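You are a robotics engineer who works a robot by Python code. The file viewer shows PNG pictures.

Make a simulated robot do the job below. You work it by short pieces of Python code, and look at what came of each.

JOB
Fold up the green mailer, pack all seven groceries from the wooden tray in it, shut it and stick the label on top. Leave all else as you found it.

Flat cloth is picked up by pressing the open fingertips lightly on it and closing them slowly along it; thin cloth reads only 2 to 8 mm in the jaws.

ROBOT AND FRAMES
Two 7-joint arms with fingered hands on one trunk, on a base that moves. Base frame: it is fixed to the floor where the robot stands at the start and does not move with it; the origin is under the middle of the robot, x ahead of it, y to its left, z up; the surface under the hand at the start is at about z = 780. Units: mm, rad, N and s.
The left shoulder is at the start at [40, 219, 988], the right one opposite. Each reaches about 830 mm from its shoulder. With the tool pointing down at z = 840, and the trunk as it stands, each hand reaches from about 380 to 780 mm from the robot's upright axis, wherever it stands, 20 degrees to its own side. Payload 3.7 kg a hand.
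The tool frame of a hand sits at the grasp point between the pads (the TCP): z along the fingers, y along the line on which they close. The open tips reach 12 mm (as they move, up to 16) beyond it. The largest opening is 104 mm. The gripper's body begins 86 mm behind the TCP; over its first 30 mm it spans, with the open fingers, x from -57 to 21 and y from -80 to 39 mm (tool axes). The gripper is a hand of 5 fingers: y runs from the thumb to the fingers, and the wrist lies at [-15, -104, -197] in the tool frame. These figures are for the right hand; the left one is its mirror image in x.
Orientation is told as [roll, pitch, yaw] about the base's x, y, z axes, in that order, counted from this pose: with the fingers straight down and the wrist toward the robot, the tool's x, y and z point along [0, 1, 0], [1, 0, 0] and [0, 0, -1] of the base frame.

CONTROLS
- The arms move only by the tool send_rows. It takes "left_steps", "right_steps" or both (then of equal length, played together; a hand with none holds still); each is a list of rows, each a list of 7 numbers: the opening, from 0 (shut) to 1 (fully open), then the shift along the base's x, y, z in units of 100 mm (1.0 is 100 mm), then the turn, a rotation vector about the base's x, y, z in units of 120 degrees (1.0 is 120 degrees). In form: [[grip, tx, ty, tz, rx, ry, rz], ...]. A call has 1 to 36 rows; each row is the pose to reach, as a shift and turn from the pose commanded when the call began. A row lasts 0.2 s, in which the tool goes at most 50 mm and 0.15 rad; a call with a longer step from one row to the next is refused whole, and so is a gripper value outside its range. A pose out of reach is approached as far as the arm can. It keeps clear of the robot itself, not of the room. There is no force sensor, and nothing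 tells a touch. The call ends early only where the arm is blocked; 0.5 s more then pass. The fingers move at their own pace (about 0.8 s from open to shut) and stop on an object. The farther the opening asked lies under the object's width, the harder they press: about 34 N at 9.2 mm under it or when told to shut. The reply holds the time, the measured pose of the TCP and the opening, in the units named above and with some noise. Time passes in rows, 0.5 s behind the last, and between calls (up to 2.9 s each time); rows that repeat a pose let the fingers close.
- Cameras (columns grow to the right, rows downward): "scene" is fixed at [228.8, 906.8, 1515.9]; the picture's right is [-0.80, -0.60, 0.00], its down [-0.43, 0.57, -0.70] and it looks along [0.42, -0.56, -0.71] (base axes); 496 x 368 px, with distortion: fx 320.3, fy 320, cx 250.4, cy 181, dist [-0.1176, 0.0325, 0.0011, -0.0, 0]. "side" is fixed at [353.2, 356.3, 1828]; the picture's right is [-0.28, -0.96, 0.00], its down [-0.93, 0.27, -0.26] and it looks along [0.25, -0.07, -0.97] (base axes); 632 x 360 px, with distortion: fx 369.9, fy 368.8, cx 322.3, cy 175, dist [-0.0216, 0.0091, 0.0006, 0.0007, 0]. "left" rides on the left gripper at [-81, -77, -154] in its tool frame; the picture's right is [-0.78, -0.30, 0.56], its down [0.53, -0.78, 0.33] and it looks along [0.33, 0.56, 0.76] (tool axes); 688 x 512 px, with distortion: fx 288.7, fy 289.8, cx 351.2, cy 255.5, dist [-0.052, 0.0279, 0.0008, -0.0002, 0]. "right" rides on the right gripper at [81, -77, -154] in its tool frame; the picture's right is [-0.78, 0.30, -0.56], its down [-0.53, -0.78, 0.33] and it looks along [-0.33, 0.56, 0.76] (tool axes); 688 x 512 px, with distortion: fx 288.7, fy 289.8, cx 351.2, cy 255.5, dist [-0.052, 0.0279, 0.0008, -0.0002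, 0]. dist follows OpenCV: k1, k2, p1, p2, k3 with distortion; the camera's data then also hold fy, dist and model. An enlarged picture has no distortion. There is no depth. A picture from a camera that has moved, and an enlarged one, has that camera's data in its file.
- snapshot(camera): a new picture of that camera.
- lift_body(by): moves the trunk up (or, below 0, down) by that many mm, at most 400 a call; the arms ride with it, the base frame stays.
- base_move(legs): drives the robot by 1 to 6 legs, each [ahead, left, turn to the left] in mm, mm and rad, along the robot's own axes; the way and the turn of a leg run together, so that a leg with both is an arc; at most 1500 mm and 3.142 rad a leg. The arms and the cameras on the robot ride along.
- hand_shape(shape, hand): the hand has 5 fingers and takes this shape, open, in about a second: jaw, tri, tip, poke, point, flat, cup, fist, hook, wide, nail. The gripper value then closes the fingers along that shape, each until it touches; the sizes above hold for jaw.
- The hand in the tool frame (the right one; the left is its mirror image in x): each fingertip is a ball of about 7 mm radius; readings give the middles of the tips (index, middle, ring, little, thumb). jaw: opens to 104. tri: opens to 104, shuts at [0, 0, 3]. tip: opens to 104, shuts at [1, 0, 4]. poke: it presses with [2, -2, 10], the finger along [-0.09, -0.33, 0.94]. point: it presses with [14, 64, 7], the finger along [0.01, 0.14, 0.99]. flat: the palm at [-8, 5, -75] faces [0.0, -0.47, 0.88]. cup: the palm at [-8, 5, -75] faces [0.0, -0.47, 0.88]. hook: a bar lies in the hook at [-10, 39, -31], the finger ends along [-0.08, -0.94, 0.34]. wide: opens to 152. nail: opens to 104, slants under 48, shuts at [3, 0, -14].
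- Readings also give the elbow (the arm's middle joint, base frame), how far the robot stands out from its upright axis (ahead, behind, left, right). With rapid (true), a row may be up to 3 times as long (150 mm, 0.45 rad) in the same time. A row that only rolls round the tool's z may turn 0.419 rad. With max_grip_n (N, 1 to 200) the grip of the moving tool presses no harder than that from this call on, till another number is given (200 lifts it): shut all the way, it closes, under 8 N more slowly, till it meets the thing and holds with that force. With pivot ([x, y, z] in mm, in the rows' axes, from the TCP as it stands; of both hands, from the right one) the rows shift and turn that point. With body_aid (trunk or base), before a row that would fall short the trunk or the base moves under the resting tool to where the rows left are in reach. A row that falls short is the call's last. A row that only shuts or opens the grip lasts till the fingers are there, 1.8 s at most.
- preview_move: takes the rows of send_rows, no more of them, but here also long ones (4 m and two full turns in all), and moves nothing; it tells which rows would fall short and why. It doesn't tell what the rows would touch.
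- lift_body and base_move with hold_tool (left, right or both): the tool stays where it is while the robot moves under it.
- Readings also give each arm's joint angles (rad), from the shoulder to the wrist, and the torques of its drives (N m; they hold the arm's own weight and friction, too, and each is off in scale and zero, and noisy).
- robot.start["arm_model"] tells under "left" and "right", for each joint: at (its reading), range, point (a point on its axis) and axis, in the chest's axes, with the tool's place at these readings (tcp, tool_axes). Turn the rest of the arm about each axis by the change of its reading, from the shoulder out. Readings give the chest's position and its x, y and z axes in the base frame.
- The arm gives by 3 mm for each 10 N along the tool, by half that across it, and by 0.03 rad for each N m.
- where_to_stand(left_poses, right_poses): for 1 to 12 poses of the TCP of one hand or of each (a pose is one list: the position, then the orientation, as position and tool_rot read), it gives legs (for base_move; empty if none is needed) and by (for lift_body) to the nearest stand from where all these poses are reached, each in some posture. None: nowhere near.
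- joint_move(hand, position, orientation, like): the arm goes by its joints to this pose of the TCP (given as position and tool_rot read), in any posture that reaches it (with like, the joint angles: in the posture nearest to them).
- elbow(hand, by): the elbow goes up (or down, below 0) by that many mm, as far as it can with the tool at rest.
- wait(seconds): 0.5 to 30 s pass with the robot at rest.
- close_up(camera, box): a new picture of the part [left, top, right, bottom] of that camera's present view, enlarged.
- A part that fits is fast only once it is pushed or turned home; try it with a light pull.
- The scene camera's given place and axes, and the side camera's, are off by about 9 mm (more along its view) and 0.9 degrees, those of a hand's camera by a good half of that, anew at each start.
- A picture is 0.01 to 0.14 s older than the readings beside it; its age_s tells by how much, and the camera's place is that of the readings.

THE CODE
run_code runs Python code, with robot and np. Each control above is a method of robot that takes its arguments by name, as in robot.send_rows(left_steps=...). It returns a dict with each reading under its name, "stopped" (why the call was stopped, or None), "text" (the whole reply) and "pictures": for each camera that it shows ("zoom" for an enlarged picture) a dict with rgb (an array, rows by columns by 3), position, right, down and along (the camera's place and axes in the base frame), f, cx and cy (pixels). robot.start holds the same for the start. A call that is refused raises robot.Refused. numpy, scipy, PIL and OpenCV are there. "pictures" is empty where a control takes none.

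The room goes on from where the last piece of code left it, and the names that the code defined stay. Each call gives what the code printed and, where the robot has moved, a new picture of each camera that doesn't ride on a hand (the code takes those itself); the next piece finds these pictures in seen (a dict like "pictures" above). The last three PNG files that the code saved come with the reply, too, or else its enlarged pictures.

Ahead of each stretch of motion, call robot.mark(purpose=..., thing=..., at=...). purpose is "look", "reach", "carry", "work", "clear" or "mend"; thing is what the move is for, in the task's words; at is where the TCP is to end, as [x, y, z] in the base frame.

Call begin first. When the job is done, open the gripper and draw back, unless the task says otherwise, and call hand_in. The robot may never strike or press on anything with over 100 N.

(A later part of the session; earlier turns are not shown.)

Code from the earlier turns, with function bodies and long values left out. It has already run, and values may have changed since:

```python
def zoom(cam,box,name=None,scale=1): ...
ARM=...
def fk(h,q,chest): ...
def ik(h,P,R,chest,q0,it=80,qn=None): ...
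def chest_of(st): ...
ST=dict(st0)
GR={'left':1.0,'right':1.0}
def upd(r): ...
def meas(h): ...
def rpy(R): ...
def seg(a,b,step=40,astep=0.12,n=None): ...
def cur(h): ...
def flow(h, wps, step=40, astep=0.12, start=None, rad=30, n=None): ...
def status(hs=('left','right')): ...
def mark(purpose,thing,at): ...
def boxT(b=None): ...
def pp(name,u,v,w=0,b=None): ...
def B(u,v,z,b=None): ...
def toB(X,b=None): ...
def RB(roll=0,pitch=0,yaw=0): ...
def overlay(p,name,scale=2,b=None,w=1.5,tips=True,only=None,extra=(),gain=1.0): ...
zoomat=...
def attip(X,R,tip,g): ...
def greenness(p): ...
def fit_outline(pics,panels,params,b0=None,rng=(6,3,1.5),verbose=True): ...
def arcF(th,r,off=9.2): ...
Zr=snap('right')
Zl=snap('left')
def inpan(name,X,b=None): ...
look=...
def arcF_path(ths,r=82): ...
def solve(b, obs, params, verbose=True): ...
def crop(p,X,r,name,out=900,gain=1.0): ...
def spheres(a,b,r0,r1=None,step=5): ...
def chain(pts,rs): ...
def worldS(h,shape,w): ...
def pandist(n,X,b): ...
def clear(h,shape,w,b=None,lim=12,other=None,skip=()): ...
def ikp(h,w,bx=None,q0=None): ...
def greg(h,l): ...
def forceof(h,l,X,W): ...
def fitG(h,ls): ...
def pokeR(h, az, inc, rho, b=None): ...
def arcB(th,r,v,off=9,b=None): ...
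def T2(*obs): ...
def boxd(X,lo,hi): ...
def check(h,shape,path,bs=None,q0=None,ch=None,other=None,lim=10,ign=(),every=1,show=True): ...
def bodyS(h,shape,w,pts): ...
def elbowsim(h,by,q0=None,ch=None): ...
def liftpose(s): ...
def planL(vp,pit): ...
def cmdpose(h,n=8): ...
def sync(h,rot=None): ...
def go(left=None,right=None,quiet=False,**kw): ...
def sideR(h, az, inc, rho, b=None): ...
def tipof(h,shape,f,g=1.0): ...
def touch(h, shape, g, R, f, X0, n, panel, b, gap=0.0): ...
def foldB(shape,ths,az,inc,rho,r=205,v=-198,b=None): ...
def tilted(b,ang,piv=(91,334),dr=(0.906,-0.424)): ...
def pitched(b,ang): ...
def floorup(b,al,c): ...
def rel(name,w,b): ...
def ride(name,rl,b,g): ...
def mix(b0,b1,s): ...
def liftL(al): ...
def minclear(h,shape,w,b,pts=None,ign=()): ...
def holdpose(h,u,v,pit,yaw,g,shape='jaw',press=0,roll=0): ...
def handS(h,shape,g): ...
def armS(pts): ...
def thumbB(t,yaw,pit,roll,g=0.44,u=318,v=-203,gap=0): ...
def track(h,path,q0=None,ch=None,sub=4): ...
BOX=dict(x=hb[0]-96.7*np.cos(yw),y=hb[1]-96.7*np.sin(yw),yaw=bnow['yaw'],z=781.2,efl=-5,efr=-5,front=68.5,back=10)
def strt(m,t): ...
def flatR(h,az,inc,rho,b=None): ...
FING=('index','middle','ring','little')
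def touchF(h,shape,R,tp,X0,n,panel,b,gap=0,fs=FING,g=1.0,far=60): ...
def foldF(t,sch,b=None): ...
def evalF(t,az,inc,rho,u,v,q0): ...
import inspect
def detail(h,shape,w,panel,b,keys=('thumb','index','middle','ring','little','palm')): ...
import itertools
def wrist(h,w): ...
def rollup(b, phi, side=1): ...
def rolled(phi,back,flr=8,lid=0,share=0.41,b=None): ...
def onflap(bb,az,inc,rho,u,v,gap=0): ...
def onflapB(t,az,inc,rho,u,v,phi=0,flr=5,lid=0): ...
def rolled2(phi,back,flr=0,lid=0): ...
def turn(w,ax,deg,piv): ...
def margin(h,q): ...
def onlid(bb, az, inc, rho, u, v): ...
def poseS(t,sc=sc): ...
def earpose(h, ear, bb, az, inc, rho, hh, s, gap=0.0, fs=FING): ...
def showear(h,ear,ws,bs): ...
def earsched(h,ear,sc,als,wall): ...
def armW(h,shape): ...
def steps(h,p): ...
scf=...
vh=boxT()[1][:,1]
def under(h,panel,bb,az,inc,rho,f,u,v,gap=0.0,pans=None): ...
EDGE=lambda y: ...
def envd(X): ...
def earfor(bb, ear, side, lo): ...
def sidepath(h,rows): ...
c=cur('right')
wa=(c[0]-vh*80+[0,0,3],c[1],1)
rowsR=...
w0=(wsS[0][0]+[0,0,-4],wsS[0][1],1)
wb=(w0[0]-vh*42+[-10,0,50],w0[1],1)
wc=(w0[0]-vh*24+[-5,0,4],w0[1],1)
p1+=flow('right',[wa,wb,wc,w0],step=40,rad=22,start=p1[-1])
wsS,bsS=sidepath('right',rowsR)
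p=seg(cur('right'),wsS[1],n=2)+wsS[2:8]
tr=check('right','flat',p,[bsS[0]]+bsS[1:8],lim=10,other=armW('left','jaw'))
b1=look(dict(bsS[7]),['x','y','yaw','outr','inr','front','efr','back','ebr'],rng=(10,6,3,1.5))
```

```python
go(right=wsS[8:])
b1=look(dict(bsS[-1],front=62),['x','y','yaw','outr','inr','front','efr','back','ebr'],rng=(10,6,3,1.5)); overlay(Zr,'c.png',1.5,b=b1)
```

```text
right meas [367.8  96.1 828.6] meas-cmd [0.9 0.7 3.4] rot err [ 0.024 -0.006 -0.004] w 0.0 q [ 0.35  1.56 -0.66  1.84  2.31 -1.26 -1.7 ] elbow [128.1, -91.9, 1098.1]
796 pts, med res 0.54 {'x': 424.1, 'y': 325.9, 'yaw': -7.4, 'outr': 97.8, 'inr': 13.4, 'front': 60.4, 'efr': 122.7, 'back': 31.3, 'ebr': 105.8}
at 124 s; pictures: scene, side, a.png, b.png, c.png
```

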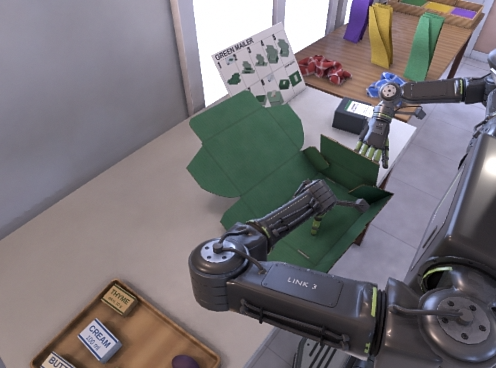

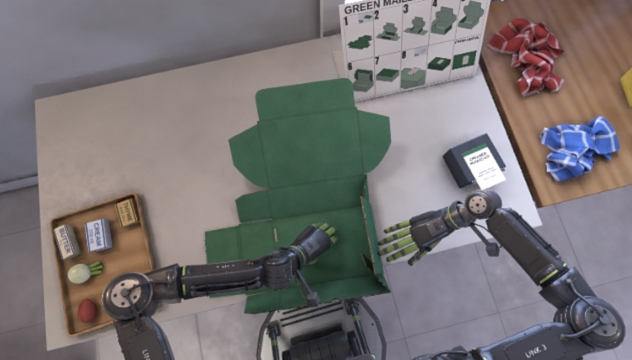

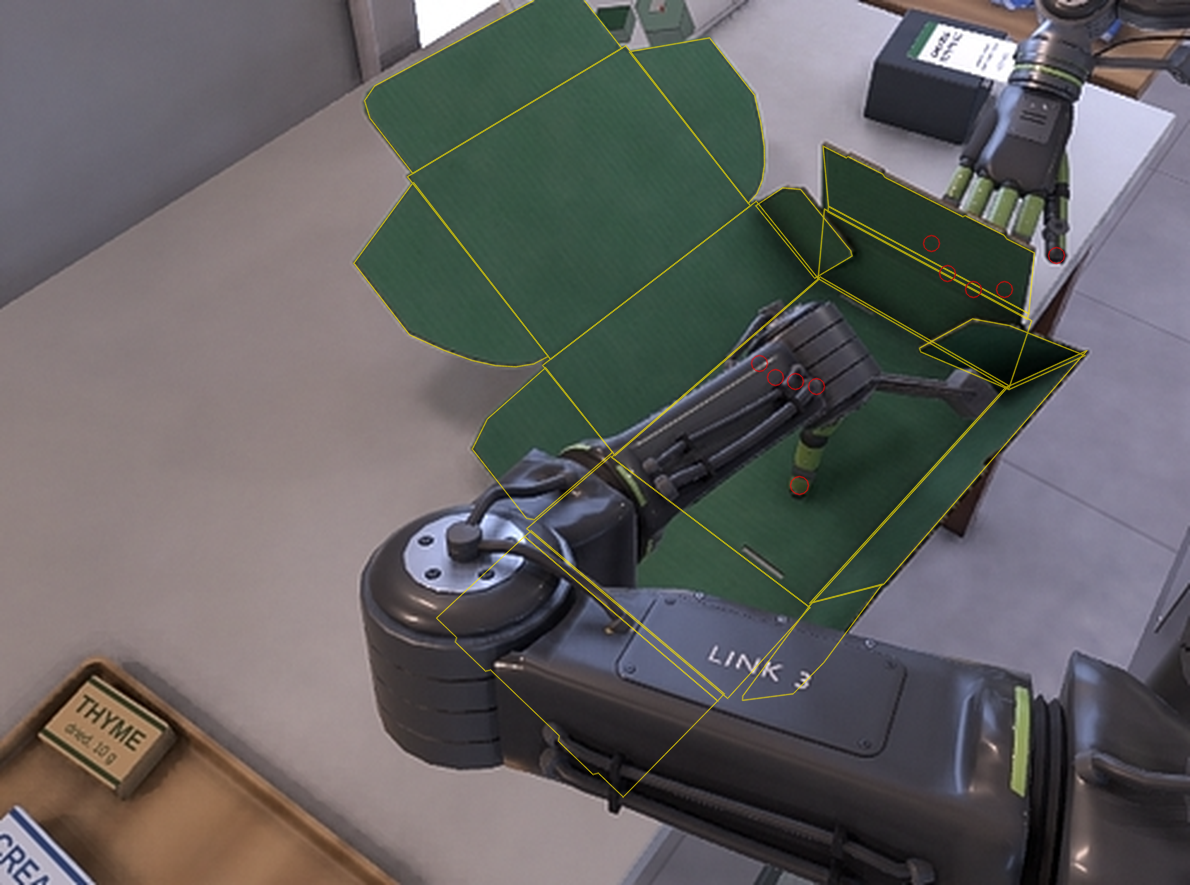

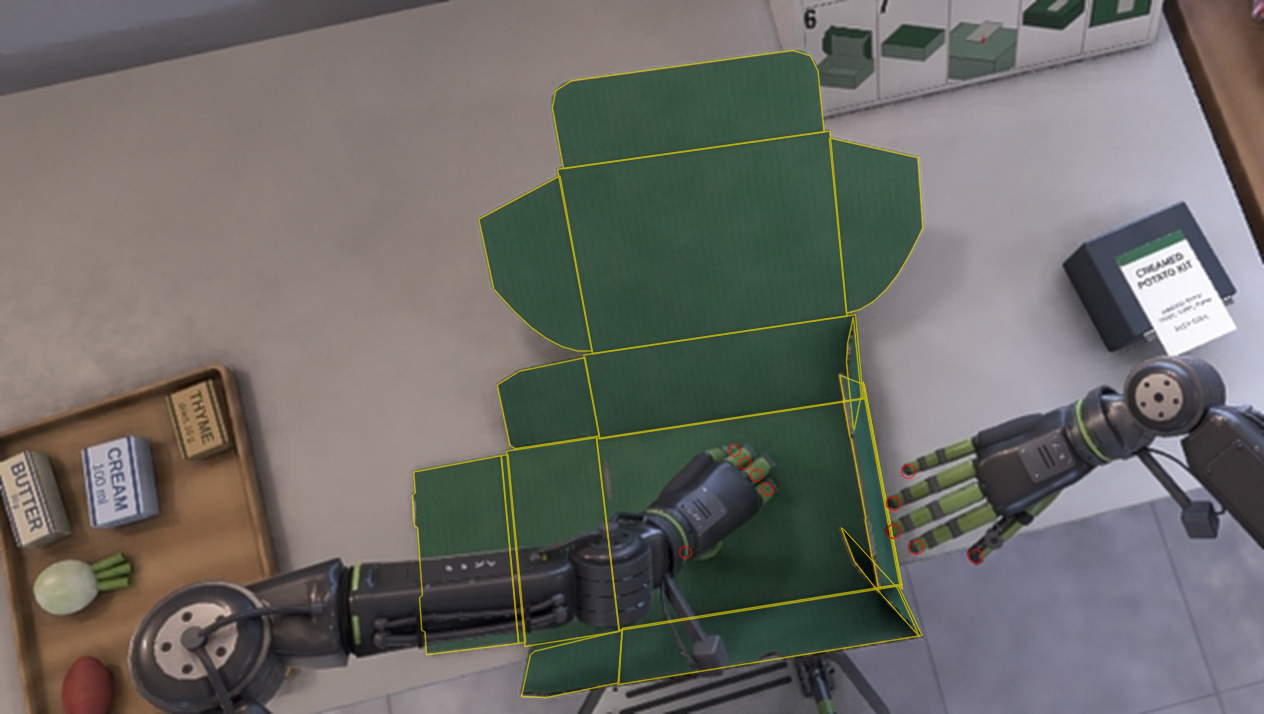

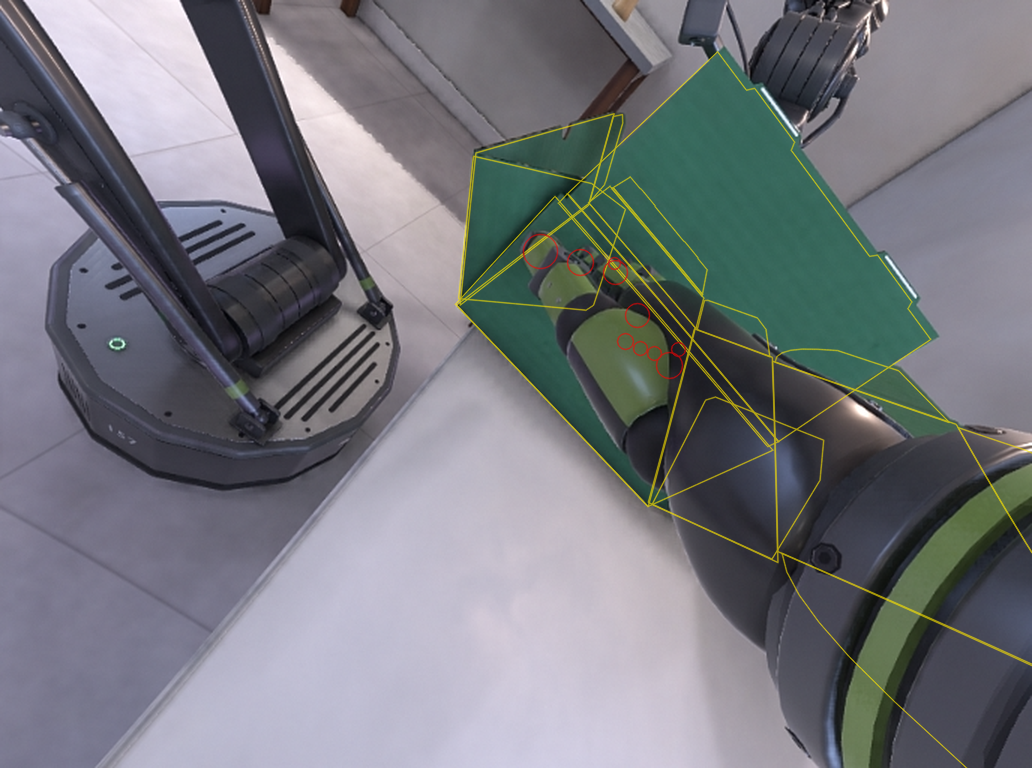

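```python
BOXR=dict(BOX)   # present pose
def mir(sc): return dict(sc,az=[-a for a in sc['az']])
def chest_at(x,y,dz=0):
    c,R=chest_of(ST); b=ST['robot x, y, heading']; return (c+[x-b[0],y-b[1],dz],R)
BOX=dict(BOXR,x=398,y=327,yaw=-1.5,outr=50,inr=4,efr=72,ebr=63,front=64)
scb2=dict(a=[0,22,50,80,120],th=[32,45,43,36,32],az=[88,88,86,82,76],inc=[41,40,36,30,25],rho=[-65,-68,-76,-86,-92],h=[64,56,53,50,48],s=[66,66,70,70,70])
wbL,bbL=earsched('left','ebl',mir(scb2),[0,20,47,75,102,120],'back')
wfL,bfL=earsched('left','efl',mir(scf),[-5,18,45,73,100,120],'front')
BOX.update(ebl=61,efl=61); wsL,bsL=sidepath('left',[(r[0],r[1],-r[2],*r[3:]) for r in rowsR[::2]+rowsR[-1:]])
pushL=holdpose('left',-62,67,-1.5,-58,.8); holdR=holdpose('right',-8,-25,-1.5,58,.8)
pinL=(B(40,108,850),RB(0,0,-60),.3)
rollR=[(B(0,-270,915),RB(0,0,90),1),(B(0,-185,950),RB(0,0,90),1),(B(0,-115,880),RB(0,0,90),.8),(B(0,-137,842),RB(0,0,90),.1)]
rollL=[(B(0,-toB(w[0])[1],w[0][2]),RB(0,0,-90),w[2]) for w in rollR]
def dense(h,ws,start):
    out=[];a=start
    for w in ws: out+=seg(a,w,60,0.25); a=w
    return out
for bx,by in ((0,250),(-50,250),(-100,250),(-50,320),(-100,320),(-50,180)):
    ch=chest_at(bx,by); msg=[]
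    for h,groups in(('left',[[cur('left')],[pushL],wbL,wfL,wsL,[pinL],rollL]),('right',[[cur('right')],[holdR],rollR])):
        q=np.array(ST[h+'_joint angles']); a=cur(h)
        for s in np.linspace(0,1,8)[1:]:
            b=ST['robot x, y, heading']; q=track(h,[a],q,chest_at(b[0]+(bx-b[0])*s,b[1]+(by-b[1])*s),sub=1)[0][0]
        for g in groups:
            tr=track(h,dense(h,g,a) or g,q,ch,sub=2); a=g[-1]; q=tr[-1][0]; Q=np.array([t[0] for t in tr]); rg=ARM[h]['rg']; mg=np.minimum(Q-rg[:,0],rg[:,1]-Q).min(0)
            msg.append('%.2f(j%d%s)'%(mg.min(),mg.argmin()+1,'!' if max(t[1] for t in tr)>2 else ''))
        msg.append('|')
    print(bx,by,' '.join(msg))
BOX=dict(BOXR)
```

```text
0 250 0.42(j3) 0.20(j4) 0.17(j5!) 0.29(j5) 0.50(j6) 0.56(j4) 0.62(j4) | 0.58(j4) 0.46(j4) 0.42(j4) |
-50 250 0.50(j3) 0.37(j4) 0.01(j5!) 0.13(j5) 0.36(j5) 0.27(j3) 0.39(j3) | 0.62(j6) 0.66(j4) 0.47(j6) |
-100 250 0.65(j3) 0.45(j3) 0.00(j5!) 0.09(j5) 0.29(j5) 0.31(j5) 0.38(j5) | 0.55(j6) 0.67(j2) 0.44(j6) |
-50 320 0.54(j3) 0.37(j4) 0.14(j4!) 0.39(j5) 0.52(j5) 0.60(j5) 0.62(j5) | 0.55(j6) 0.60(j4) 0.43(j6) |
-100 320 0.64(j3) 0.50(j3) 0.00(j5!) 0.08(j5) 0.21(j5) 0.18(j3) 0.30(j3) | 0.47(j6) 0.66(j6) 0.38(j6) |
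-50 180 0.53(j3) 0.37(j3) 0.00(j5!) 0.12(j5) 0.32(j6) 0.39(j5) 0.49(j5) | 0.67(j6) 0.51(j2) 0.49(j6) |
at 124 s; pictures: none, as the robot has not moved
```

```python
BOX=dict(BOXR,x=398,y=327,yaw=-1.5,outr=50,inr=4,efr=72,ebr=63,front=64)
scb2=dict(a=[0,22,50,80,120],th=[32,45,43,36,32],az=[76,77,77,76,73],inc=[38,37,35,32,29],rho=[-65,-68,-76,-86,-92],h=[64,56,53,50,48],s=[66,66,70,70,70])
wbL,bbL=earsched('left','ebl',mir(scb2),[0,20,47,75,102,120],'back')
for bx,by in ((0,290),(-20,290),(-35,290),(0,330),(-20,330),(-35,330)):
    ch=chest_at(bx,by); msg=[]
    for h,groups in(('left',[[cur('left')],[pushL],wbL,wfL,wsL,[pinL],rollL]),('right',[[cur('right')],[holdR],rollR])):
        q=np.array(ST[h+'_joint angles']); a=cur(h)
        for s in np.linspace(0,1,8)[1:]:
            b=ST['robot x, y, heading']; q=track(h,[a],q,chest_at(b[0]+(bx-b[0])*s,b[1]+(by-b[1])*s),sub=1)[0][0]
        for g in groups:
            tr=track(h,dense(h,g,a) or g,q,ch,sub=2); a=g[-1]; q=tr[-1][0]; Q=np.array([t[0] for t in tr]); rg=ARM[h]['rg']; mg=np.minimum(Q-rg[:,0],rg[:,1]-Q).min(0)
            msg.append('%.2f(j%d%s)'%(mg.min(),mg.argmin()+1,'!' if max(t[1] for t in tr)>2 else ''))
        msg.append('|')
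    print(bx,by,' '.join(msg))
BOX=dict(BOXR); print(ST['robot x, y, heading'])
```

```text
0 290 0.50(j3) 0.19(j4) 0.26(j5) 0.36(j4) 0.54(j5) 0.54(j4) 0.59(j4) | 0.61(j4) 0.43(j4) 0.40(j4) |
-20 290 0.49(j3) 0.26(j4) 0.26(j5) 0.42(j4) 0.53(j5) 0.59(j5) 0.62(j5) | 0.64(j6) 0.50(j4) 0.47(j6) |
-35 290 0.50(j3) 0.31(j4) 0.13(j4!) 0.41(j5) 0.52(j5) 0.58(j5) 0.61(j5) | 0.61(j6) 0.56(j4) 0.46(j6) |
0 330 0.57(j3) 0.21(j4) 0.33(j5) 0.28(j4) 0.57(j5) 0.53(j4) 0.56(j4) | 0.65(j6) 0.40(j4) 0.38(j4) |
-20 330 0.56(j3) 0.27(j4) 0.34(j5) 0.34(j4) 0.55(j5) 0.62(j4) 0.64(j4) | 0.60(j6) 0.48(j4) 0.46(j4) |
-35 330 0.55(j3) 0.33(j4) 0.34(j5) 0.38(j4) 0.54(j5) 0.63(j3) 0.64(j5) | 0.57(j6) 0.54(j4) 0.44(j6) |
[67.6, 445.1, -0.002]
at 124 s; pictures: none, as the robot has not moved
```

```python
BOX.update(outr=50,inr=6,efr=70,ebr=63,front=63)
c=cur('right'); vh=boxT()[1][:,1]; uh=boxT()[1][:,0]
pR=seg(c,(c[0]-vh*16+[0,0,-1],c[1],1),n=1); pR+=flow('right',[(c[0]-vh*118+[0,0,-6],c[1],1),(c[0]-vh*165+[0,0,55],c[1],1),(c[0]-vh*150+[0,0,135],flatR('right',100,44,-85),1)],start=pR[-1],step=36,rad=36)
cl=cur('left'); m=meas('left'); wup=holdpose('left',-12,28,-1.5,-58,.8,press=-5)
pL=[cl]*5+seg(cl,wup,n=3)
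tr=check('right','flat',pR,[dict(BOX,outr=max(50,100-17*(i+1))) for i in range(len(pR))],lim=12); steps('right',pR); print(wup[0]-m[0])
mark('clear','green mailer: let the right side wall go',pR[-1][0])
go(pL,pR)
mark('reach','green mailer: stand square before it for the left side',meas('left')[0])
b=ST['robot x, y, heading']; r=upd(robot.base_move(legs=[[-25-b[0],325-b[1],0]],hold_tool='both')); print(r['text'][:300]); sync('left'); sync('right'); status(); print(ST['robot x, y, heading'])
b1=look(dict(BOX),['x','y','yaw','outr','inr','front','back'],rng=(14,10,6,3,1.5)); overlay(Zr,'c.png',1.5,b=b1)
```

```text
right 9 rows; maxerr 0.0 margin [1.47 0.71 1.86 0.7  0.38 0.36 0.96] elbow z min 1097 end q [ 0.39  1.85 -0.55  1.52  2.48 -1.64 -1.75] 
    [((-7.0, 1), ('middle', 'outr')), ((-7.0, 1), ('ring', 'outr')), ((-6.3, 0), ('middle', 'efr')), ((-5.1, 0), ('index', 'efr')), ((-3.3, 1), ('ring', 'spr')), ((-2.4, 2), ('ring', 'inr')), ((-0.5, 2), ('middle', 'spr')), ((0.6, 2), ('middle', 'inr')), ((2.3, 1), ('index', 'outr')), ((3.9, 1), ('index', 'spr')), ((4.9, 1), ('little', 'outr')), ((4.9, 1), ('little', 'spr'))]
steps [16, 22, 36, 36, 35, 36, 36, 36, 14] [0.0, 0.0, 0.0, 0.0, 0.0, 0.01, 0.06, 0.09, 0.04]
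[-6.74492427  6.2978197   4.37668119]
left meas [415.2 355.9 799. ] meas-cmd [-0.4  0.9  0.2] rot err [-0.003  0.001  0.003] w 86.4 q [ 1.43  0.34 -1.82  2.04  0.82 -0.85  0.84] elbow [411.2, 750.7, 1057.2]
right meas [347.6 -53.6 959.2] meas-cmd [-0.2 -0.2 -1. ] rot err [-0.005  0.     0.   ] w 0.0 q [ 0.37  1.87 -0.55  1.52  2.5  -1.62 -1.77] elbow [93.2, -80.8, 1191.4]
time: 132.4
left_position: [415.0, 356.1, 798.1]
left_tool_rot: [-0.002, -0.029, -1.137]
left_grip_width: 86.4
left_shape: jaw
left_fingertips: [[-5.9, 51.3, 4.6], [10.5, 50.8, 4.0], [28.2, 51.7, 0.3], [43.6, 50.3, -15.0], [-0.7, -52.3, 3.2]]
left_joint angles: [1.606, 0.639, -1.981, 1.894, 1.302, -
sync left [414.4 355.8 798.6] meas-cmd [ 0.6  0.3 -0.5] rot [-0.006 -0.006 -0.004] fit 1.4
sync right [346.  -51.7 959.4] meas-cmd [-0.   0.8  0.1] rot [ 0.002 -0.006  0.   ] fit 1.85
left meas [415.  356.1 798.1] meas-cmd [ 0.6  0.3 -0.5] rot err [0. 0. 0.] w 86.4 q [ 1.61  0.64 -1.98  1.89  1.3  -0.52  0.25] elbow [284.9, 718.4, 1105.3]
right meas [346.  -50.9 959.5] meas-cmd [-0.   0.8  0.1] rot err [0. 0. 0.] w 0.0 q [-0.45  1.94  0.3   1.63  2.58 -1.36 -1.51] elbow [83.9, -187.4, 1205.8]
[-25.5, 329.0, -0.003]
835 pts, med res 0.57 {'x': 424.0, 'y': 325.8, 'yaw': -7.3, 'outr': 48.9, 'inr': -7.6, 'front': 59.8, 'back': 31.2}
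at 132 s; pictures: scene, side, a.png, b.png, c.png
```

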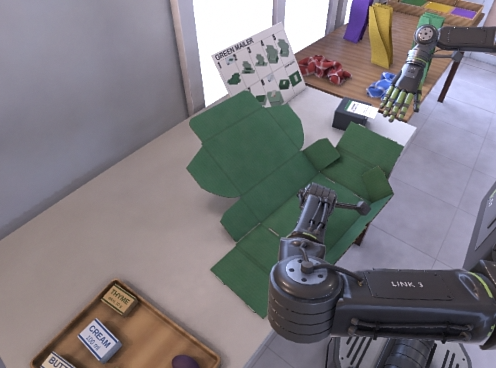

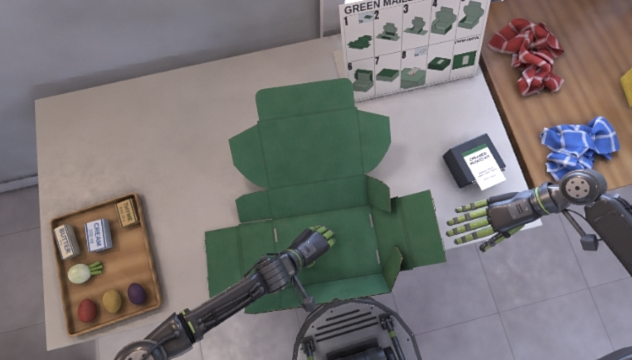

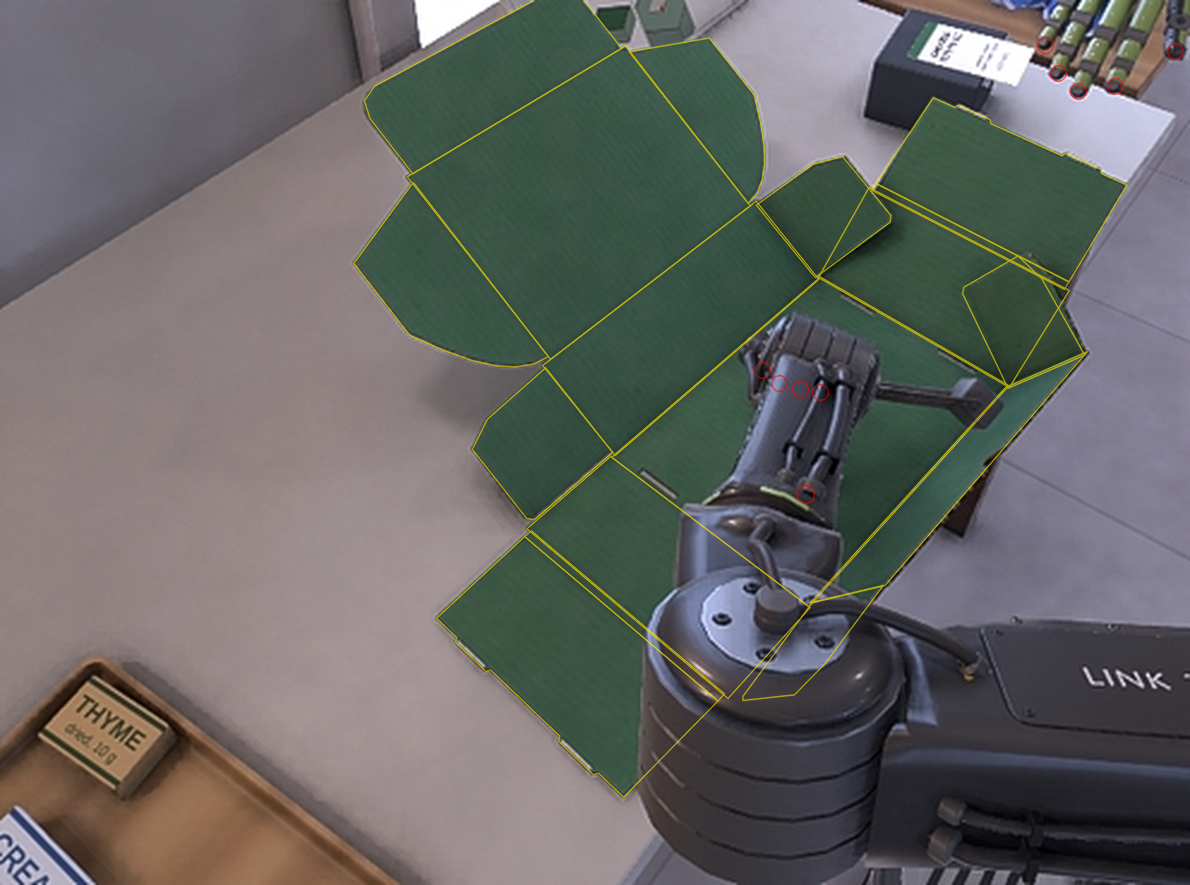

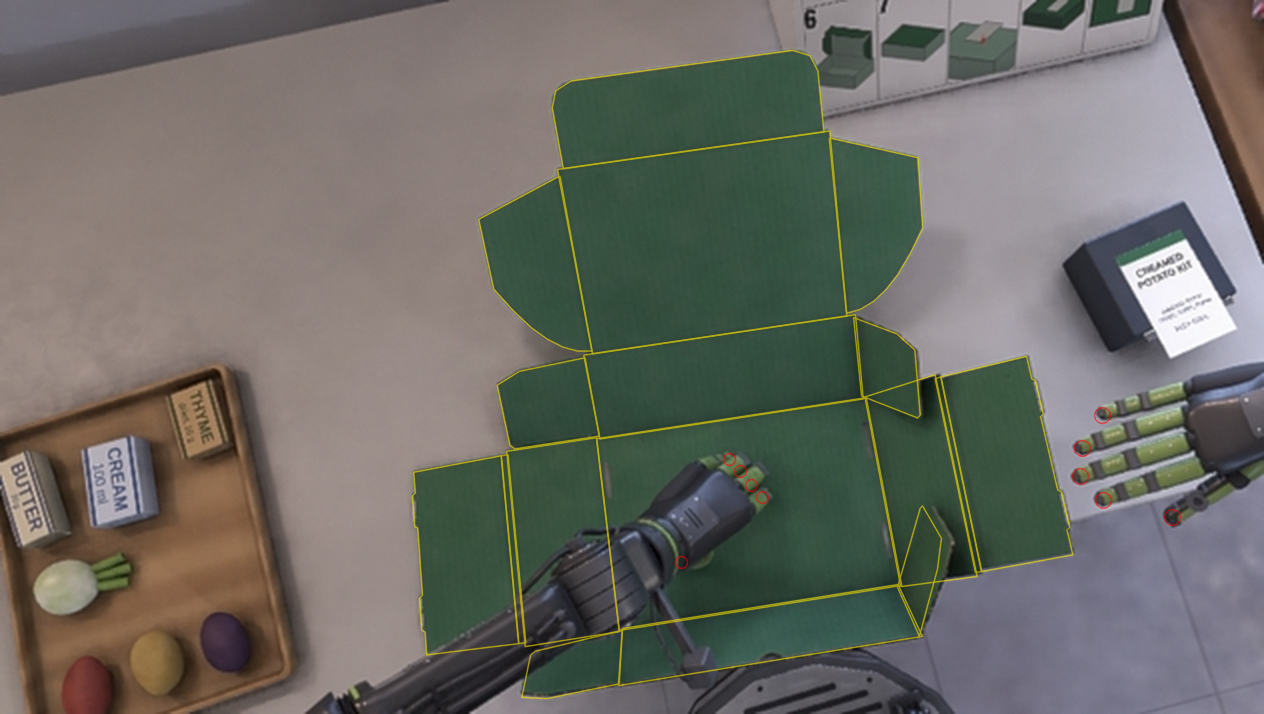

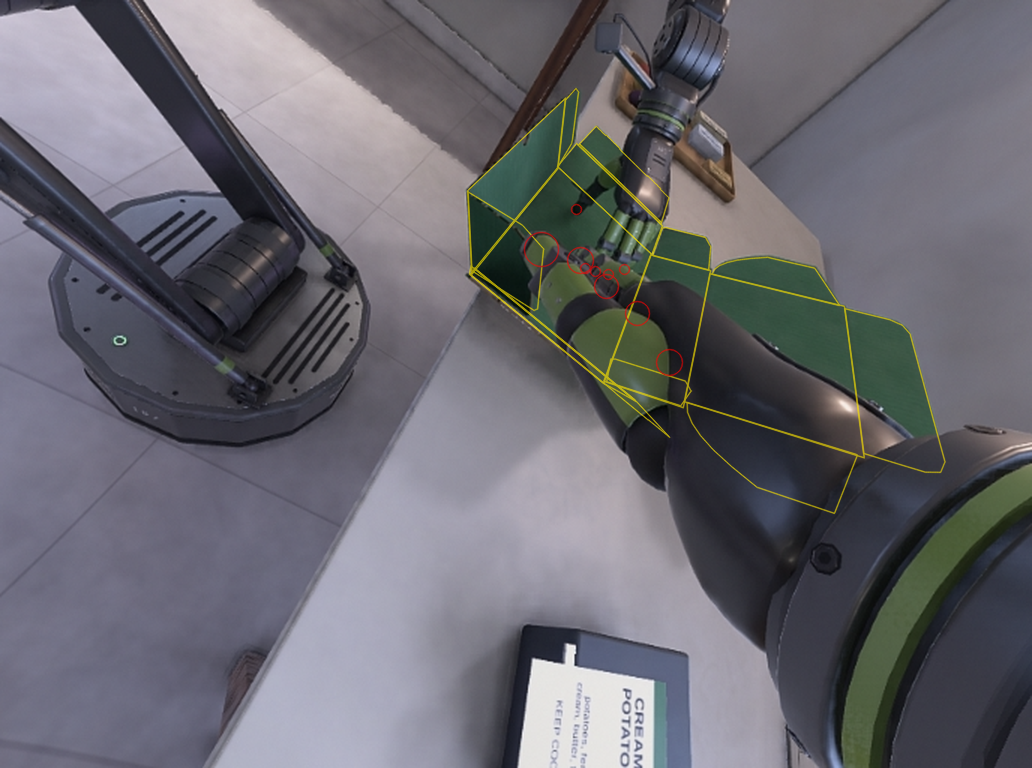

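```python
BOX.update(x=424.0,y=325.8,yaw=-7.3,outr=45,inr=0,spr=0,front=60,back=31.3,efr=63,ebr=63)
TR_s2=zoom('side',[10,190,170,350]); TR_c2=zoom('scene',[10,265,250,368])
Z=zoomat('side',np.array([345,700,780.]),40,None); overlay(Z,'c.png',1.2,b=BOX,tips=False,only=['inl'],extra=[np.array([EDGE(y),y,779.7]) for y in(660,700,740,780)])
Rl=cur('left')[1]; tt_=tipof('left','jaw','thumb',.8)
w1=attip(B(-84,113,794.5),Rl,tt_,.8); w2=attip(B(-133,116,794.5),Rl,tt_,.8)
pL=flow('left',[w1],step=25); pL+=seg(w1,w2,n=5)
wR=holdpose('right',-30,-55,-1.5,62,.8); c=cur('right')
pR=flow('right',[(c[0]+[10,70,30],RB(0,-5,80),.9),(wR[0]+[0,-50,185],wR[1],.8),(wR[0]+[0,-12,120],wR[1],.8)],step=40,astep=0.14)
print(len(pL),len(pR),np.degrees(rpy(c[1])) if False else rpy(c[1]))
trL=check('left','jaw',pL,BOX,ign=('front','floor','table')); trR=check('right','jaw',pR,BOX,other=dict(worldS('left','jaw',pL[-1]),**armS(trL[-1][2])),lim=15)
```

```text
9 11 [ 0.063 -0.019  1.554]
left 9 rows; maxerr 0.0 margin [1.35 1.08 0.54 0.27 1.58 1.43 2.6 ] elbow z min 1096 end q [ 1.57  0.93 -2.01  2.25  1.03 -0.58  0.4 ] 
    []
right 11 rows; maxerr 0.0 margin [0.28 0.   1.81 0.37 0.24 0.72 1.6 ] elbow z min 1201 end q [-0.87  2.56  0.76  2.14  1.44 -0.36  0.65] 
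    []
at 132 s; pictures: c.png
```

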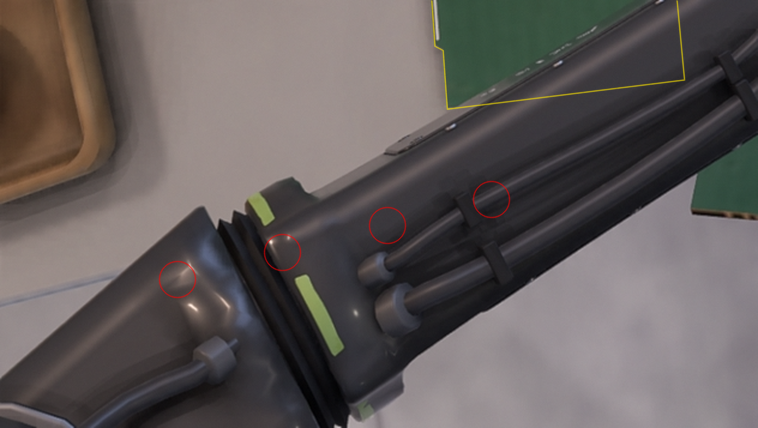

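```python
for by in (-80,-130,-180):
    q=elbowsim('right',by); q=q[0] if isinstance(q,tuple) else q
    print(by,np.round(q,2),fk('right',np.array(q),chest_of(ST))[2][3].round())
    check('right','jaw',pR+seg(pR[-1],wR,n=4),BOX,q0=q,lim=0,ign=('floor','table','front','efr'))
```

```text
-80 [-1.15  1.74  1.25  1.63  2.3  -1.54 -1.29] [  82. -206. 1125.]
right 15 rows; maxerr 30.8 margin [0.   0.   1.28 0.37 0.56 0.54 1.77] elbow z min 1123 end q [-1.15  2.57  0.68  2.12  0.64 -0.32  1.23] 
    []
-130 [-1.15  1.74  1.25  1.63  2.3  -1.54 -1.29] [  82. -206. 1125.]
right 15 rows; maxerr 30.8 margin [0.   0.   1.28 0.37 0.56 0.54 1.77] elbow z min 1123 end q [-1.15  2.57  0.68  2.12  0.64 -0.32  1.23] 
    []
-180 [-1.15  1.74  1.25  1.63  2.3  -1.54 -1.29] [  82. -206. 1125.]
right 15 rows; maxerr 30.8 margin [0.   0.   1.28 0.37 0.56 0.54 1.77] elbow z min 1123 end q [-1.15  2.57  0.68  2.12  0.64 -0.32  1.23] 
    []
at 132 s; pictures: none, as the robot has not moved
```

```python
wA=(wR[0]+[0,-75,205],wR[1],1.0); ch=chest_of(ST)
for like in ([1.6,0.75,-2.0,2.1,1.3,-0.5,0.25],[1.3,0.9,-1.6,2.1,1.6,-0.5,0.0],[1.0,1.1,-1.4,2.1,1.8,-0.5,0.0]):
    q1,ep,er,pts=ik('right',wA[0],wA[1],ch,np.array(like)); qa=np.array(ST['right_joint angles']); print(q1.round(2),round(ep,1),pts[3].round())
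    P=[fk('right',qa+(q1-qa)*s,ch) for s in np.linspace(0,1,11)]
    print([p[0].round().tolist() for p in P]); print(min(minclear('right','jaw',(p[0],p[1],1),BOX,p[2]) for p in P))
    check('right','jaw',seg(wA,wR,n=5),BOX,q0=q1,lim=0,ign=('floor','table','front','efr'))
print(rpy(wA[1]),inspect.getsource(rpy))
```

```text
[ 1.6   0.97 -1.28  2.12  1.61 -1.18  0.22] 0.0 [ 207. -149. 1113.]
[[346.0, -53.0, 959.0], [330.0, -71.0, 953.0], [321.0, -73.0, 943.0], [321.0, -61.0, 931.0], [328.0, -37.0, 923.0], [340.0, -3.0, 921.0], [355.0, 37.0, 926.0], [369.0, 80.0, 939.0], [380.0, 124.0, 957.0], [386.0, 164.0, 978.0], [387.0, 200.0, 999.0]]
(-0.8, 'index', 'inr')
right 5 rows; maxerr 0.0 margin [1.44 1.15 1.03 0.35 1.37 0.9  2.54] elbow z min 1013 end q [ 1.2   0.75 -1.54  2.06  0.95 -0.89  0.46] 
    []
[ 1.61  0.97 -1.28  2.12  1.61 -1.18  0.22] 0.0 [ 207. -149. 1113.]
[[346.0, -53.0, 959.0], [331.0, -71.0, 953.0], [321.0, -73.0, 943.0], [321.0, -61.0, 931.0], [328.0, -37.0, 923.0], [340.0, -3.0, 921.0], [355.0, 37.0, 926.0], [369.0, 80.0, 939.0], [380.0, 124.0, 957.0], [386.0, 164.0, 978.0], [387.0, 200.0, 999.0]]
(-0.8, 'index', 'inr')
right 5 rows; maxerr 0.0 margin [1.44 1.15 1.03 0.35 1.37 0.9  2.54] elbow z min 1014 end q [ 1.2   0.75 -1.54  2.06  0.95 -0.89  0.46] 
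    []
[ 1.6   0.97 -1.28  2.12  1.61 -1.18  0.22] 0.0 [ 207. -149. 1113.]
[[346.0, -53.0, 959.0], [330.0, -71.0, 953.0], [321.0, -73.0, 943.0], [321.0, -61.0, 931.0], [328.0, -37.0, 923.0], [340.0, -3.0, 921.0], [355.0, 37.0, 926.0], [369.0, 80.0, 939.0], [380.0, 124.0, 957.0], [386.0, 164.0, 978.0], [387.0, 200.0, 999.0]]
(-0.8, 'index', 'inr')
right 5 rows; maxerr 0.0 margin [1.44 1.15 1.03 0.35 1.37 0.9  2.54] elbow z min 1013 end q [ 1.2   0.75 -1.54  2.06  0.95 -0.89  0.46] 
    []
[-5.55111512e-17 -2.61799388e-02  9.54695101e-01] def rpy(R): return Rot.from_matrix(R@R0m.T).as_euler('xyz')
at 132 s; pictures: none, as the robot has not moved
```

```python
c=cur('right'); pR=flow('right',[(c[0]+[0,0,38],c[1],1)],n=4)
check('right','flat',pR,BOX)
mark('work','green mailer: draw its left end over the table edge',pL[-1][0])
go(pL,pR)
mark('reach','green mailer: right hand above its floor',wA[0])
upd(robot.hand_shape(shape='jaw',hand='right')); GR['right']=1.0
r=upd(robot.joint_move(hand='right',position=[float(x) for x in wA[0]],orientation=[float(x) for x in rpy(wA[1])],like=[1.6,0.97,-1.28,2.12,1.61,-1.18,0.22]))
sync('right'); status()
b1=look(dict(BOX,x=397,y=328,yaw=-1.5),['x','y','yaw','outr','front','back'],rng=(20,14,10,6,3,1.5)); overlay(Zl,'c.png',1.5,b=b1)
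print(pp('inl',-90.8,334,0,b1),EDGE(pp('inl',-90.8,334,0,b1)[1]))
```

```text
right 4 rows; maxerr 0.0 margin [0.71 0.59 2.24 0.88 0.25 0.57 1.51] elbow z min 1205 end q [-0.39  1.98  0.32  1.61  2.61 -1.43 -1.46] 
    []
left meas [327.3 414.9 798.7] meas-cmd [0.  1.3 0.6] rot err [0. 0. 0.] w 86.8 q [ 1.59  0.93 -2.02  2.26  1.03 -0.58  0.41] elbow [220.0, 785.7, 1094.8]
right meas [346.8 -51.4 997.4] meas-cmd [ 0.8  0.3 -0. ] rot err [ 0.  0. -0.] w 0.0 q [-0.39  1.97  0.33  1.6   2.61 -1.45 -1.46] elbow [76.5, -185.4, 1214.4]
sync right [387.4 200.  998.6] meas-cmd [-1.4 -0.1  0.7] rot [ 0.004  0.005 -0.001] fit 1.48
left meas [328.3 416.4 798.5] meas-cmd [1.  2.8 0.4] rot err [-0.004 -0.002 -0.002] w 85.7 q [ 1.58  0.93 -2.03  2.25  1.01 -0.58  0.42] elbow [221.3, 788.0, 1099.2]
right meas [386.  199.9 999.3] meas-cmd [-1.4 -0.1  0.7] rot err [0. 0. 0.] w 103.8 q [ 1.55  0.98 -1.22  2.12  1.6  -1.2   0.21] elbow [206.9, -147.6, 1107.2]
838 pts, med res 0.58 {'x': 395.7, 'y': 326.9, 'yaw': -0.2, 'outr': 42.4, 'front': 59.6, 'back': 30.5}
[306.01312303 661.21197864 781.2       ] 339.83875222921785
at 141 s; pictures: scene, side, a.png, b.png, c.png
```

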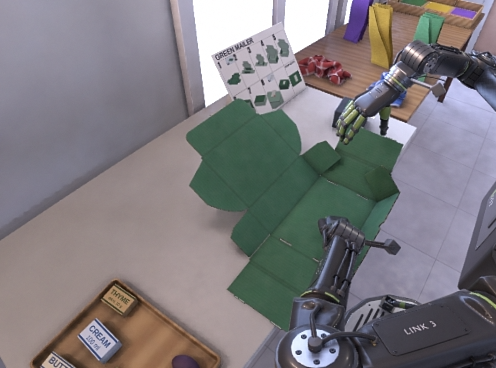

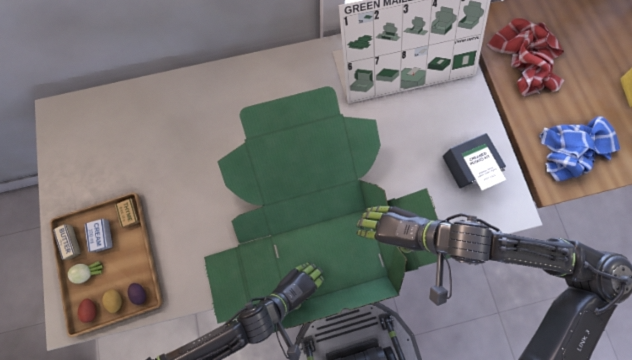

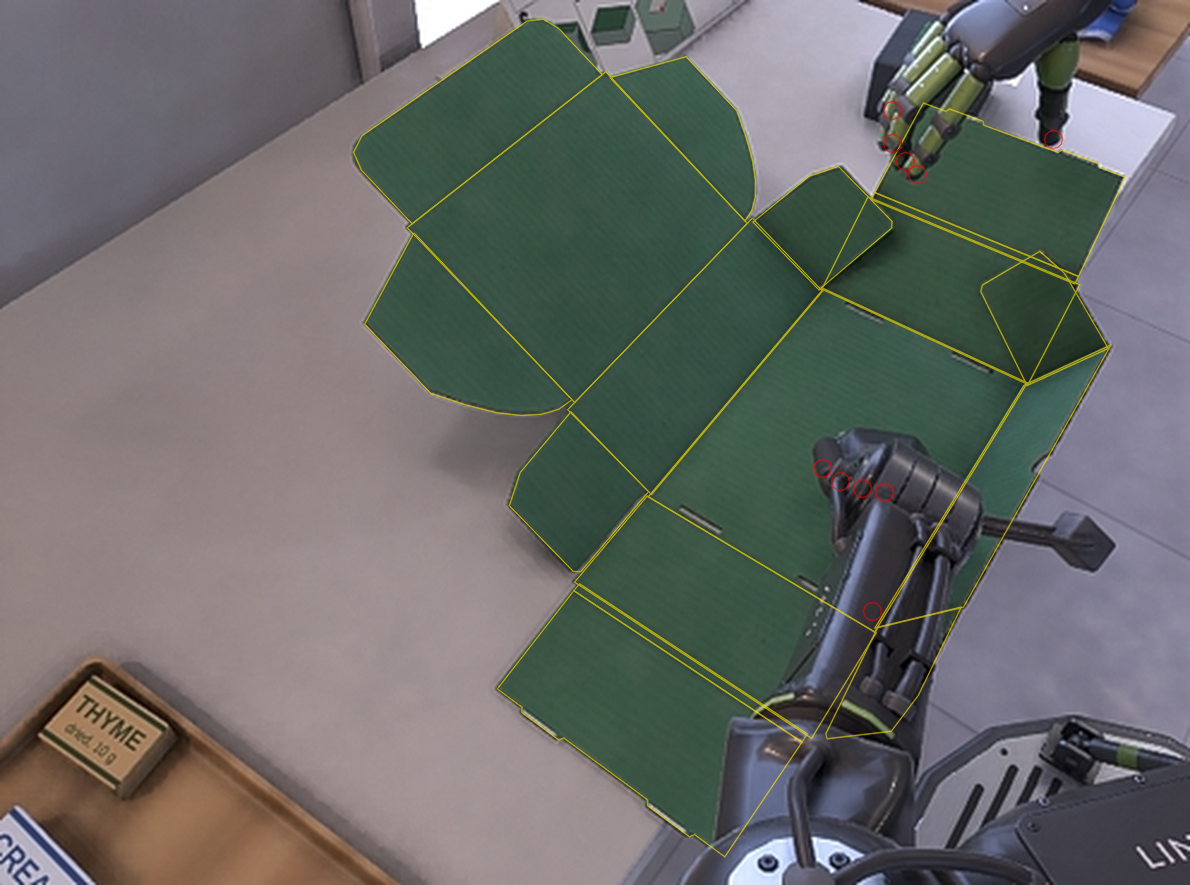

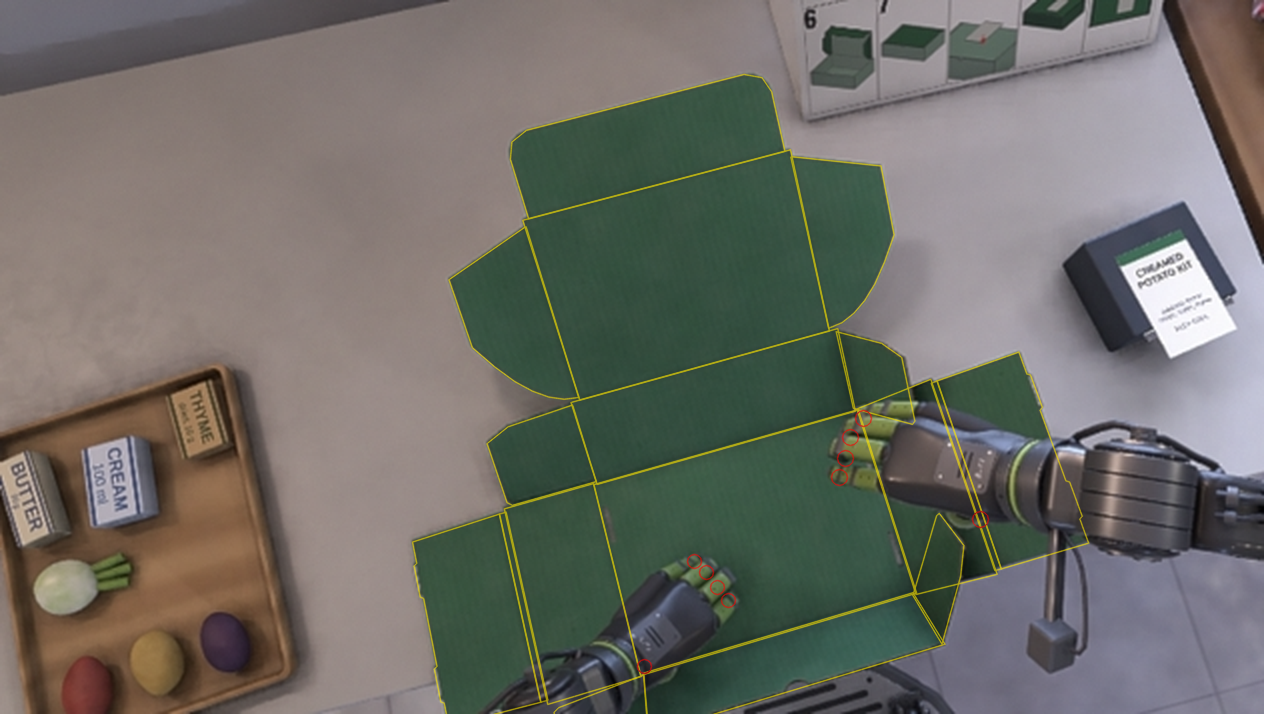

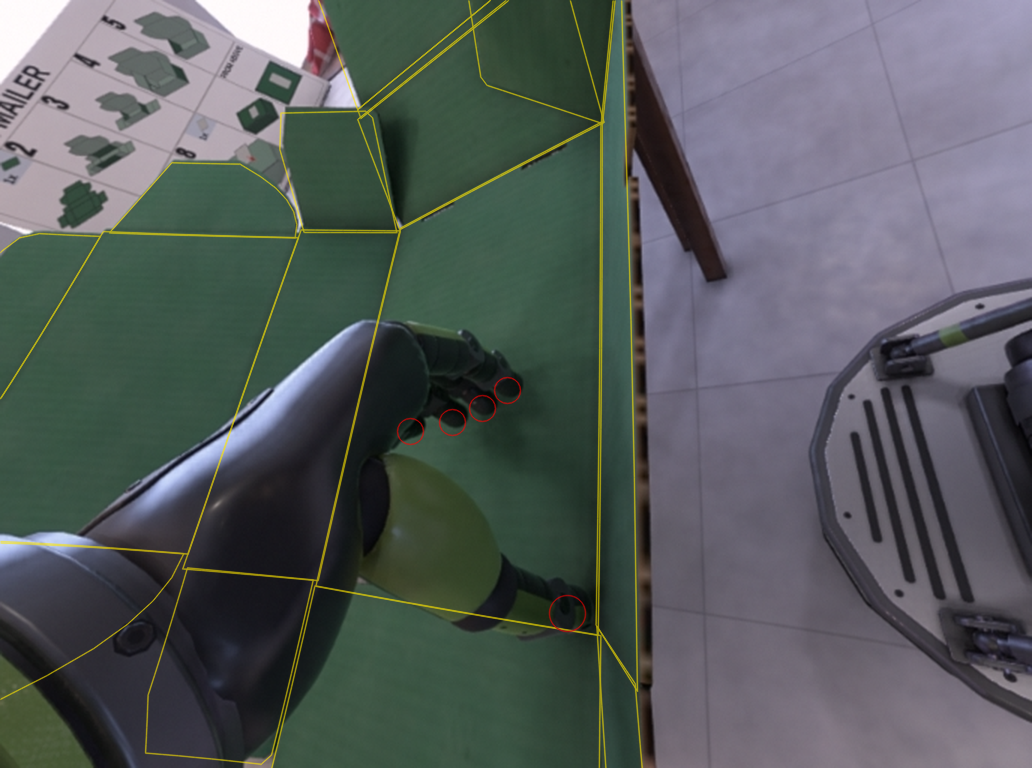

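```python
BOX.update(x=395.7,y=326.9,yaw=-0.2,outr=42.5,front=59.6,back=30.5); vh=boxT()[1][:,1]; uh=boxT()[1][:,0]
wR=holdpose('right',5,-48,-1.5,62,.8)
pR=flow('right',[(wR[0]+[0,-8,130],wR[1],.85),(wR[0]+[0,0,8],wR[1],.8)],step=42,rad=40); pR+=seg(pR[-1],(wR[0]+[0,0,-16],wR[1],.8),n=3)
trR=check('right','jaw',pR,BOX,other=armW('left','jaw'),lim=15,ign=('floor','table'))
q0=np.array(ST['left_joint angles']); res=[]
for az,inc,rho,hh in itertools.product((70,78,85),(26,33,40),(-95,-80,-65),(62,72)):
    w=earpose('left','ebl',dict(BOX),-az,inc,rho,hh,68,gap=3); t1=track('left',seg(cur('left'),w,n=5),q0,sub=2); q,e,pts=t1[-1]
    mc=minclear('left','flat',w,dict(BOX),pts,[(f,'ebl') for f in FING]); dd=min(detail('left','flat',w,'ebl',BOX,FING),key=lambda x:x[1])
    res.append((round(min(mc[0],10)+min(margin('left',q),0.35)*40-e,1),az,inc,rho,hh,mc,dd[0],dd[4],round(margin('left',q),2),q.round(2).tolist()))
res.sort(reverse=True); [print(r) for r in res[:10]];
```

```text
right 10 rows; maxerr 0.0 margin [1.45 1.13 1.07 0.4  1.31 0.84 2.78] elbow z min 1002 end q [ 1.15  0.72 -1.5   1.94  1.08 -0.83  0.18] 
    []
(np.float64(14.0), 78, 33, -95, 72, (1.6, 'middle', 'table'), 'index', [170.0, 240.0, -10.0], 0.31, [1.24, 0.59, -1.59, 0.43, 2.55, -1.32, -1.89])
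(np.float64(11.7), 70, 33, -95, 72, (-1.5, 'middle', 'table'), 'index', [166.0, 238.0, -11.0], 0.33, [1.22, 0.78, -1.6, 0.81, 2.53, -1.04, -1.71])
(np.float64(10.8), 70, 26, -95, 72, (1.3, 'thumb', 'ebl'), 'index', [163.0, 240.0, -10.0], 0.24, [1.14, 0.76, -1.5, 0.73, 2.63, -1.1, -1.83])
(np.float64(10.6), 78, 40, -95, 72, (-3.4, 'middle', 'table'), 'index', [172.0, 237.0, -11.0], 0.4, [1.31, 0.63, -1.67, 0.57, 2.46, -1.23, -1.77])
(np.float64(10.0), 78, 26, -95, 62, (1.0, 'middle', 'table'), 'index', [157.0, 237.0, -11.0], 0.23, [1.17, 0.57, -1.52, 0.34, 2.63, -1.39, -1.99])
(np.float64(9.2), 78, 26, -95, 72, (6.1, 'middle', 'table'), 'index', [167.0, 237.0, -11.0], 0.15, [1.18, 0.49, -1.51, 0.19, 2.63, -1.46, -2.02])
(np.float64(9.0), 78, 33, -95, 62, (-3.5, 'middle', 'table'), 'index', [160.0, 240.0, -10.0], 0.31, [1.23, 0.64, -1.6, 0.54, 2.55, -1.26, -1.87])
(np.float64(8.8), 78, 33, -80, 72, (-2.4, 'middle', 'table'), 'index', [171.0, 240.0, -10.0], 0.28, [1.24, 0.61, -1.63, 0.46, 2.58, -1.33, -1.64])
(np.float64(7.7), 70, 26, -95, 62, (-1.6, 'middle', 'table'), 'index', [153.0, 240.0, -10.0], 0.23, [1.12, 0.79, -1.5, 0.78, 2.63, -1.07, -1.84])
(np.float64(7.0), 78, 40, -80, 72, (-7.0, 'middle', 'table'), 'index', [173.0, 237.0, -12.0], 0.37, [1.31, 0.64, -1.71, 0.59, 2.49, -1.25, -1.53])
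at 141 s; pictures: none, as the robot has not moved
```

```python
res=[]
for az,inc,rho,hh,ss in itertools.product((68,74,79),(28,34,40),(-105,-118,-132),(62,72),(70,78)):
    w=earpose('left','ebl',dict(BOX),-az,inc,rho,hh,ss,gap=2,fs=('index',)); t1=track('left',seg(cur('left'),w,n=5),q0,sub=2); q,e,pts=t1[-1]
    mc=minclear('left','flat',w,dict(BOX),pts,[(f,'ebl') for f in FING]); dd=min(detail('left','flat',w,'ebl',BOX,FING),key=lambda x:x[1])
    res.append((round(min(mc[0],8)+min(margin('left',q),0.3)*40+min(q[3],0.5)*10-e,1),az,inc,rho,hh,ss,mc,dd[0],dd[4],round(margin('left',q),2),q.round(2).tolist()))
res.sort(reverse=True); [print(r) for r in res[:12]];
```

```text
(np.float64(25.0), 79, 40, -105, 72, 78, (8.8, 'middle', 'table'), 'index', [174.0, 240.0, -8.0], 0.41, [1.33, 0.62, -1.65, 0.52, 2.45, -1.27, -1.97])
(np.float64(25.0), 79, 40, -118, 72, 78, (10.4, 'index', 'table'), 'index', [174.0, 240.0, -8.0], 0.43, [1.33, 0.62, -1.62, 0.53, 2.43, -1.25, -2.17])
(np.float64(25.0), 79, 40, -132, 72, 78, (10.4, 'index', 'table'), 'index', [174.0, 240.0, -8.0], 0.45, [1.33, 0.62, -1.59, 0.56, 2.41, -1.22, -2.39])
(np.float64(25.0), 74, 40, -118, 72, 78, (9.1, 'index', 'table'), 'index', [172.0, 239.0, -8.0], 0.44, [1.33, 0.72, -1.64, 0.74, 2.42, -1.1, -2.05])
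(np.float64(25.0), 74, 40, -132, 72, 78, (9.1, 'index', 'table'), 'index', [173.0, 239.0, -8.0], 0.46, [1.33, 0.73, -1.61, 0.76, 2.4, -1.08, -2.27])
(np.float64(25.0), 74, 34, -105, 72, 78, (11.2, 'index', 'table'), 'index', [170.0, 236.0, -11.0], 0.34, [1.26, 0.72, -1.59, 0.67, 2.52, -1.16, -1.94])
(np.float64(25.0), 74, 34, -118, 72, 78, (11.7, 'index', 'table'), 'index', [170.0, 236.0, -10.0], 0.36, [1.26, 0.72, -1.56, 0.68, 2.5, -1.14, -2.15])
(np.float64(25.0), 74, 34, -132, 72, 78, (11.7, 'index', 'table'), 'index', [171.0, 236.0, -10.0], 0.38, [1.26, 0.72, -1.52, 0.7, 2.48, -1.11, -2.36])
(np.float64(25.0), 74, 28, -132, 72, 78, (8.7, 'thumb', 'table'), 'index', [169.0, 237.0, -10.0], 0.31, [1.2, 0.7, -1.44, 0.61, 2.55, -1.17, -2.46])
(np.float64(25.0), 68, 34, -105, 72, 78, (9.9, 'index', 'table'), 'index', [168.0, 240.0, -8.0], 0.36, [1.25, 0.83, -1.61, 0.89, 2.5, -0.98, -1.82])
(np.float64(25.0), 68, 34, -118, 72, 78, (9.9, 'index', 'table'), 'index', [169.0, 240.0, -8.0], 0.38, [1.25, 0.83, -1.57, 0.89, 2.48, -0.97, -2.02])
(np.float64(25.0), 68, 34, -132, 72, 78, (10.4, 'index', 'table'), 'index', [169.0, 240.0, -8.0], 0.4, [1.25, 0.83, -1.54, 0.91, 2.46, -0.94, -2.24])
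at 141 s; pictures: none, as the robot has not moved
```

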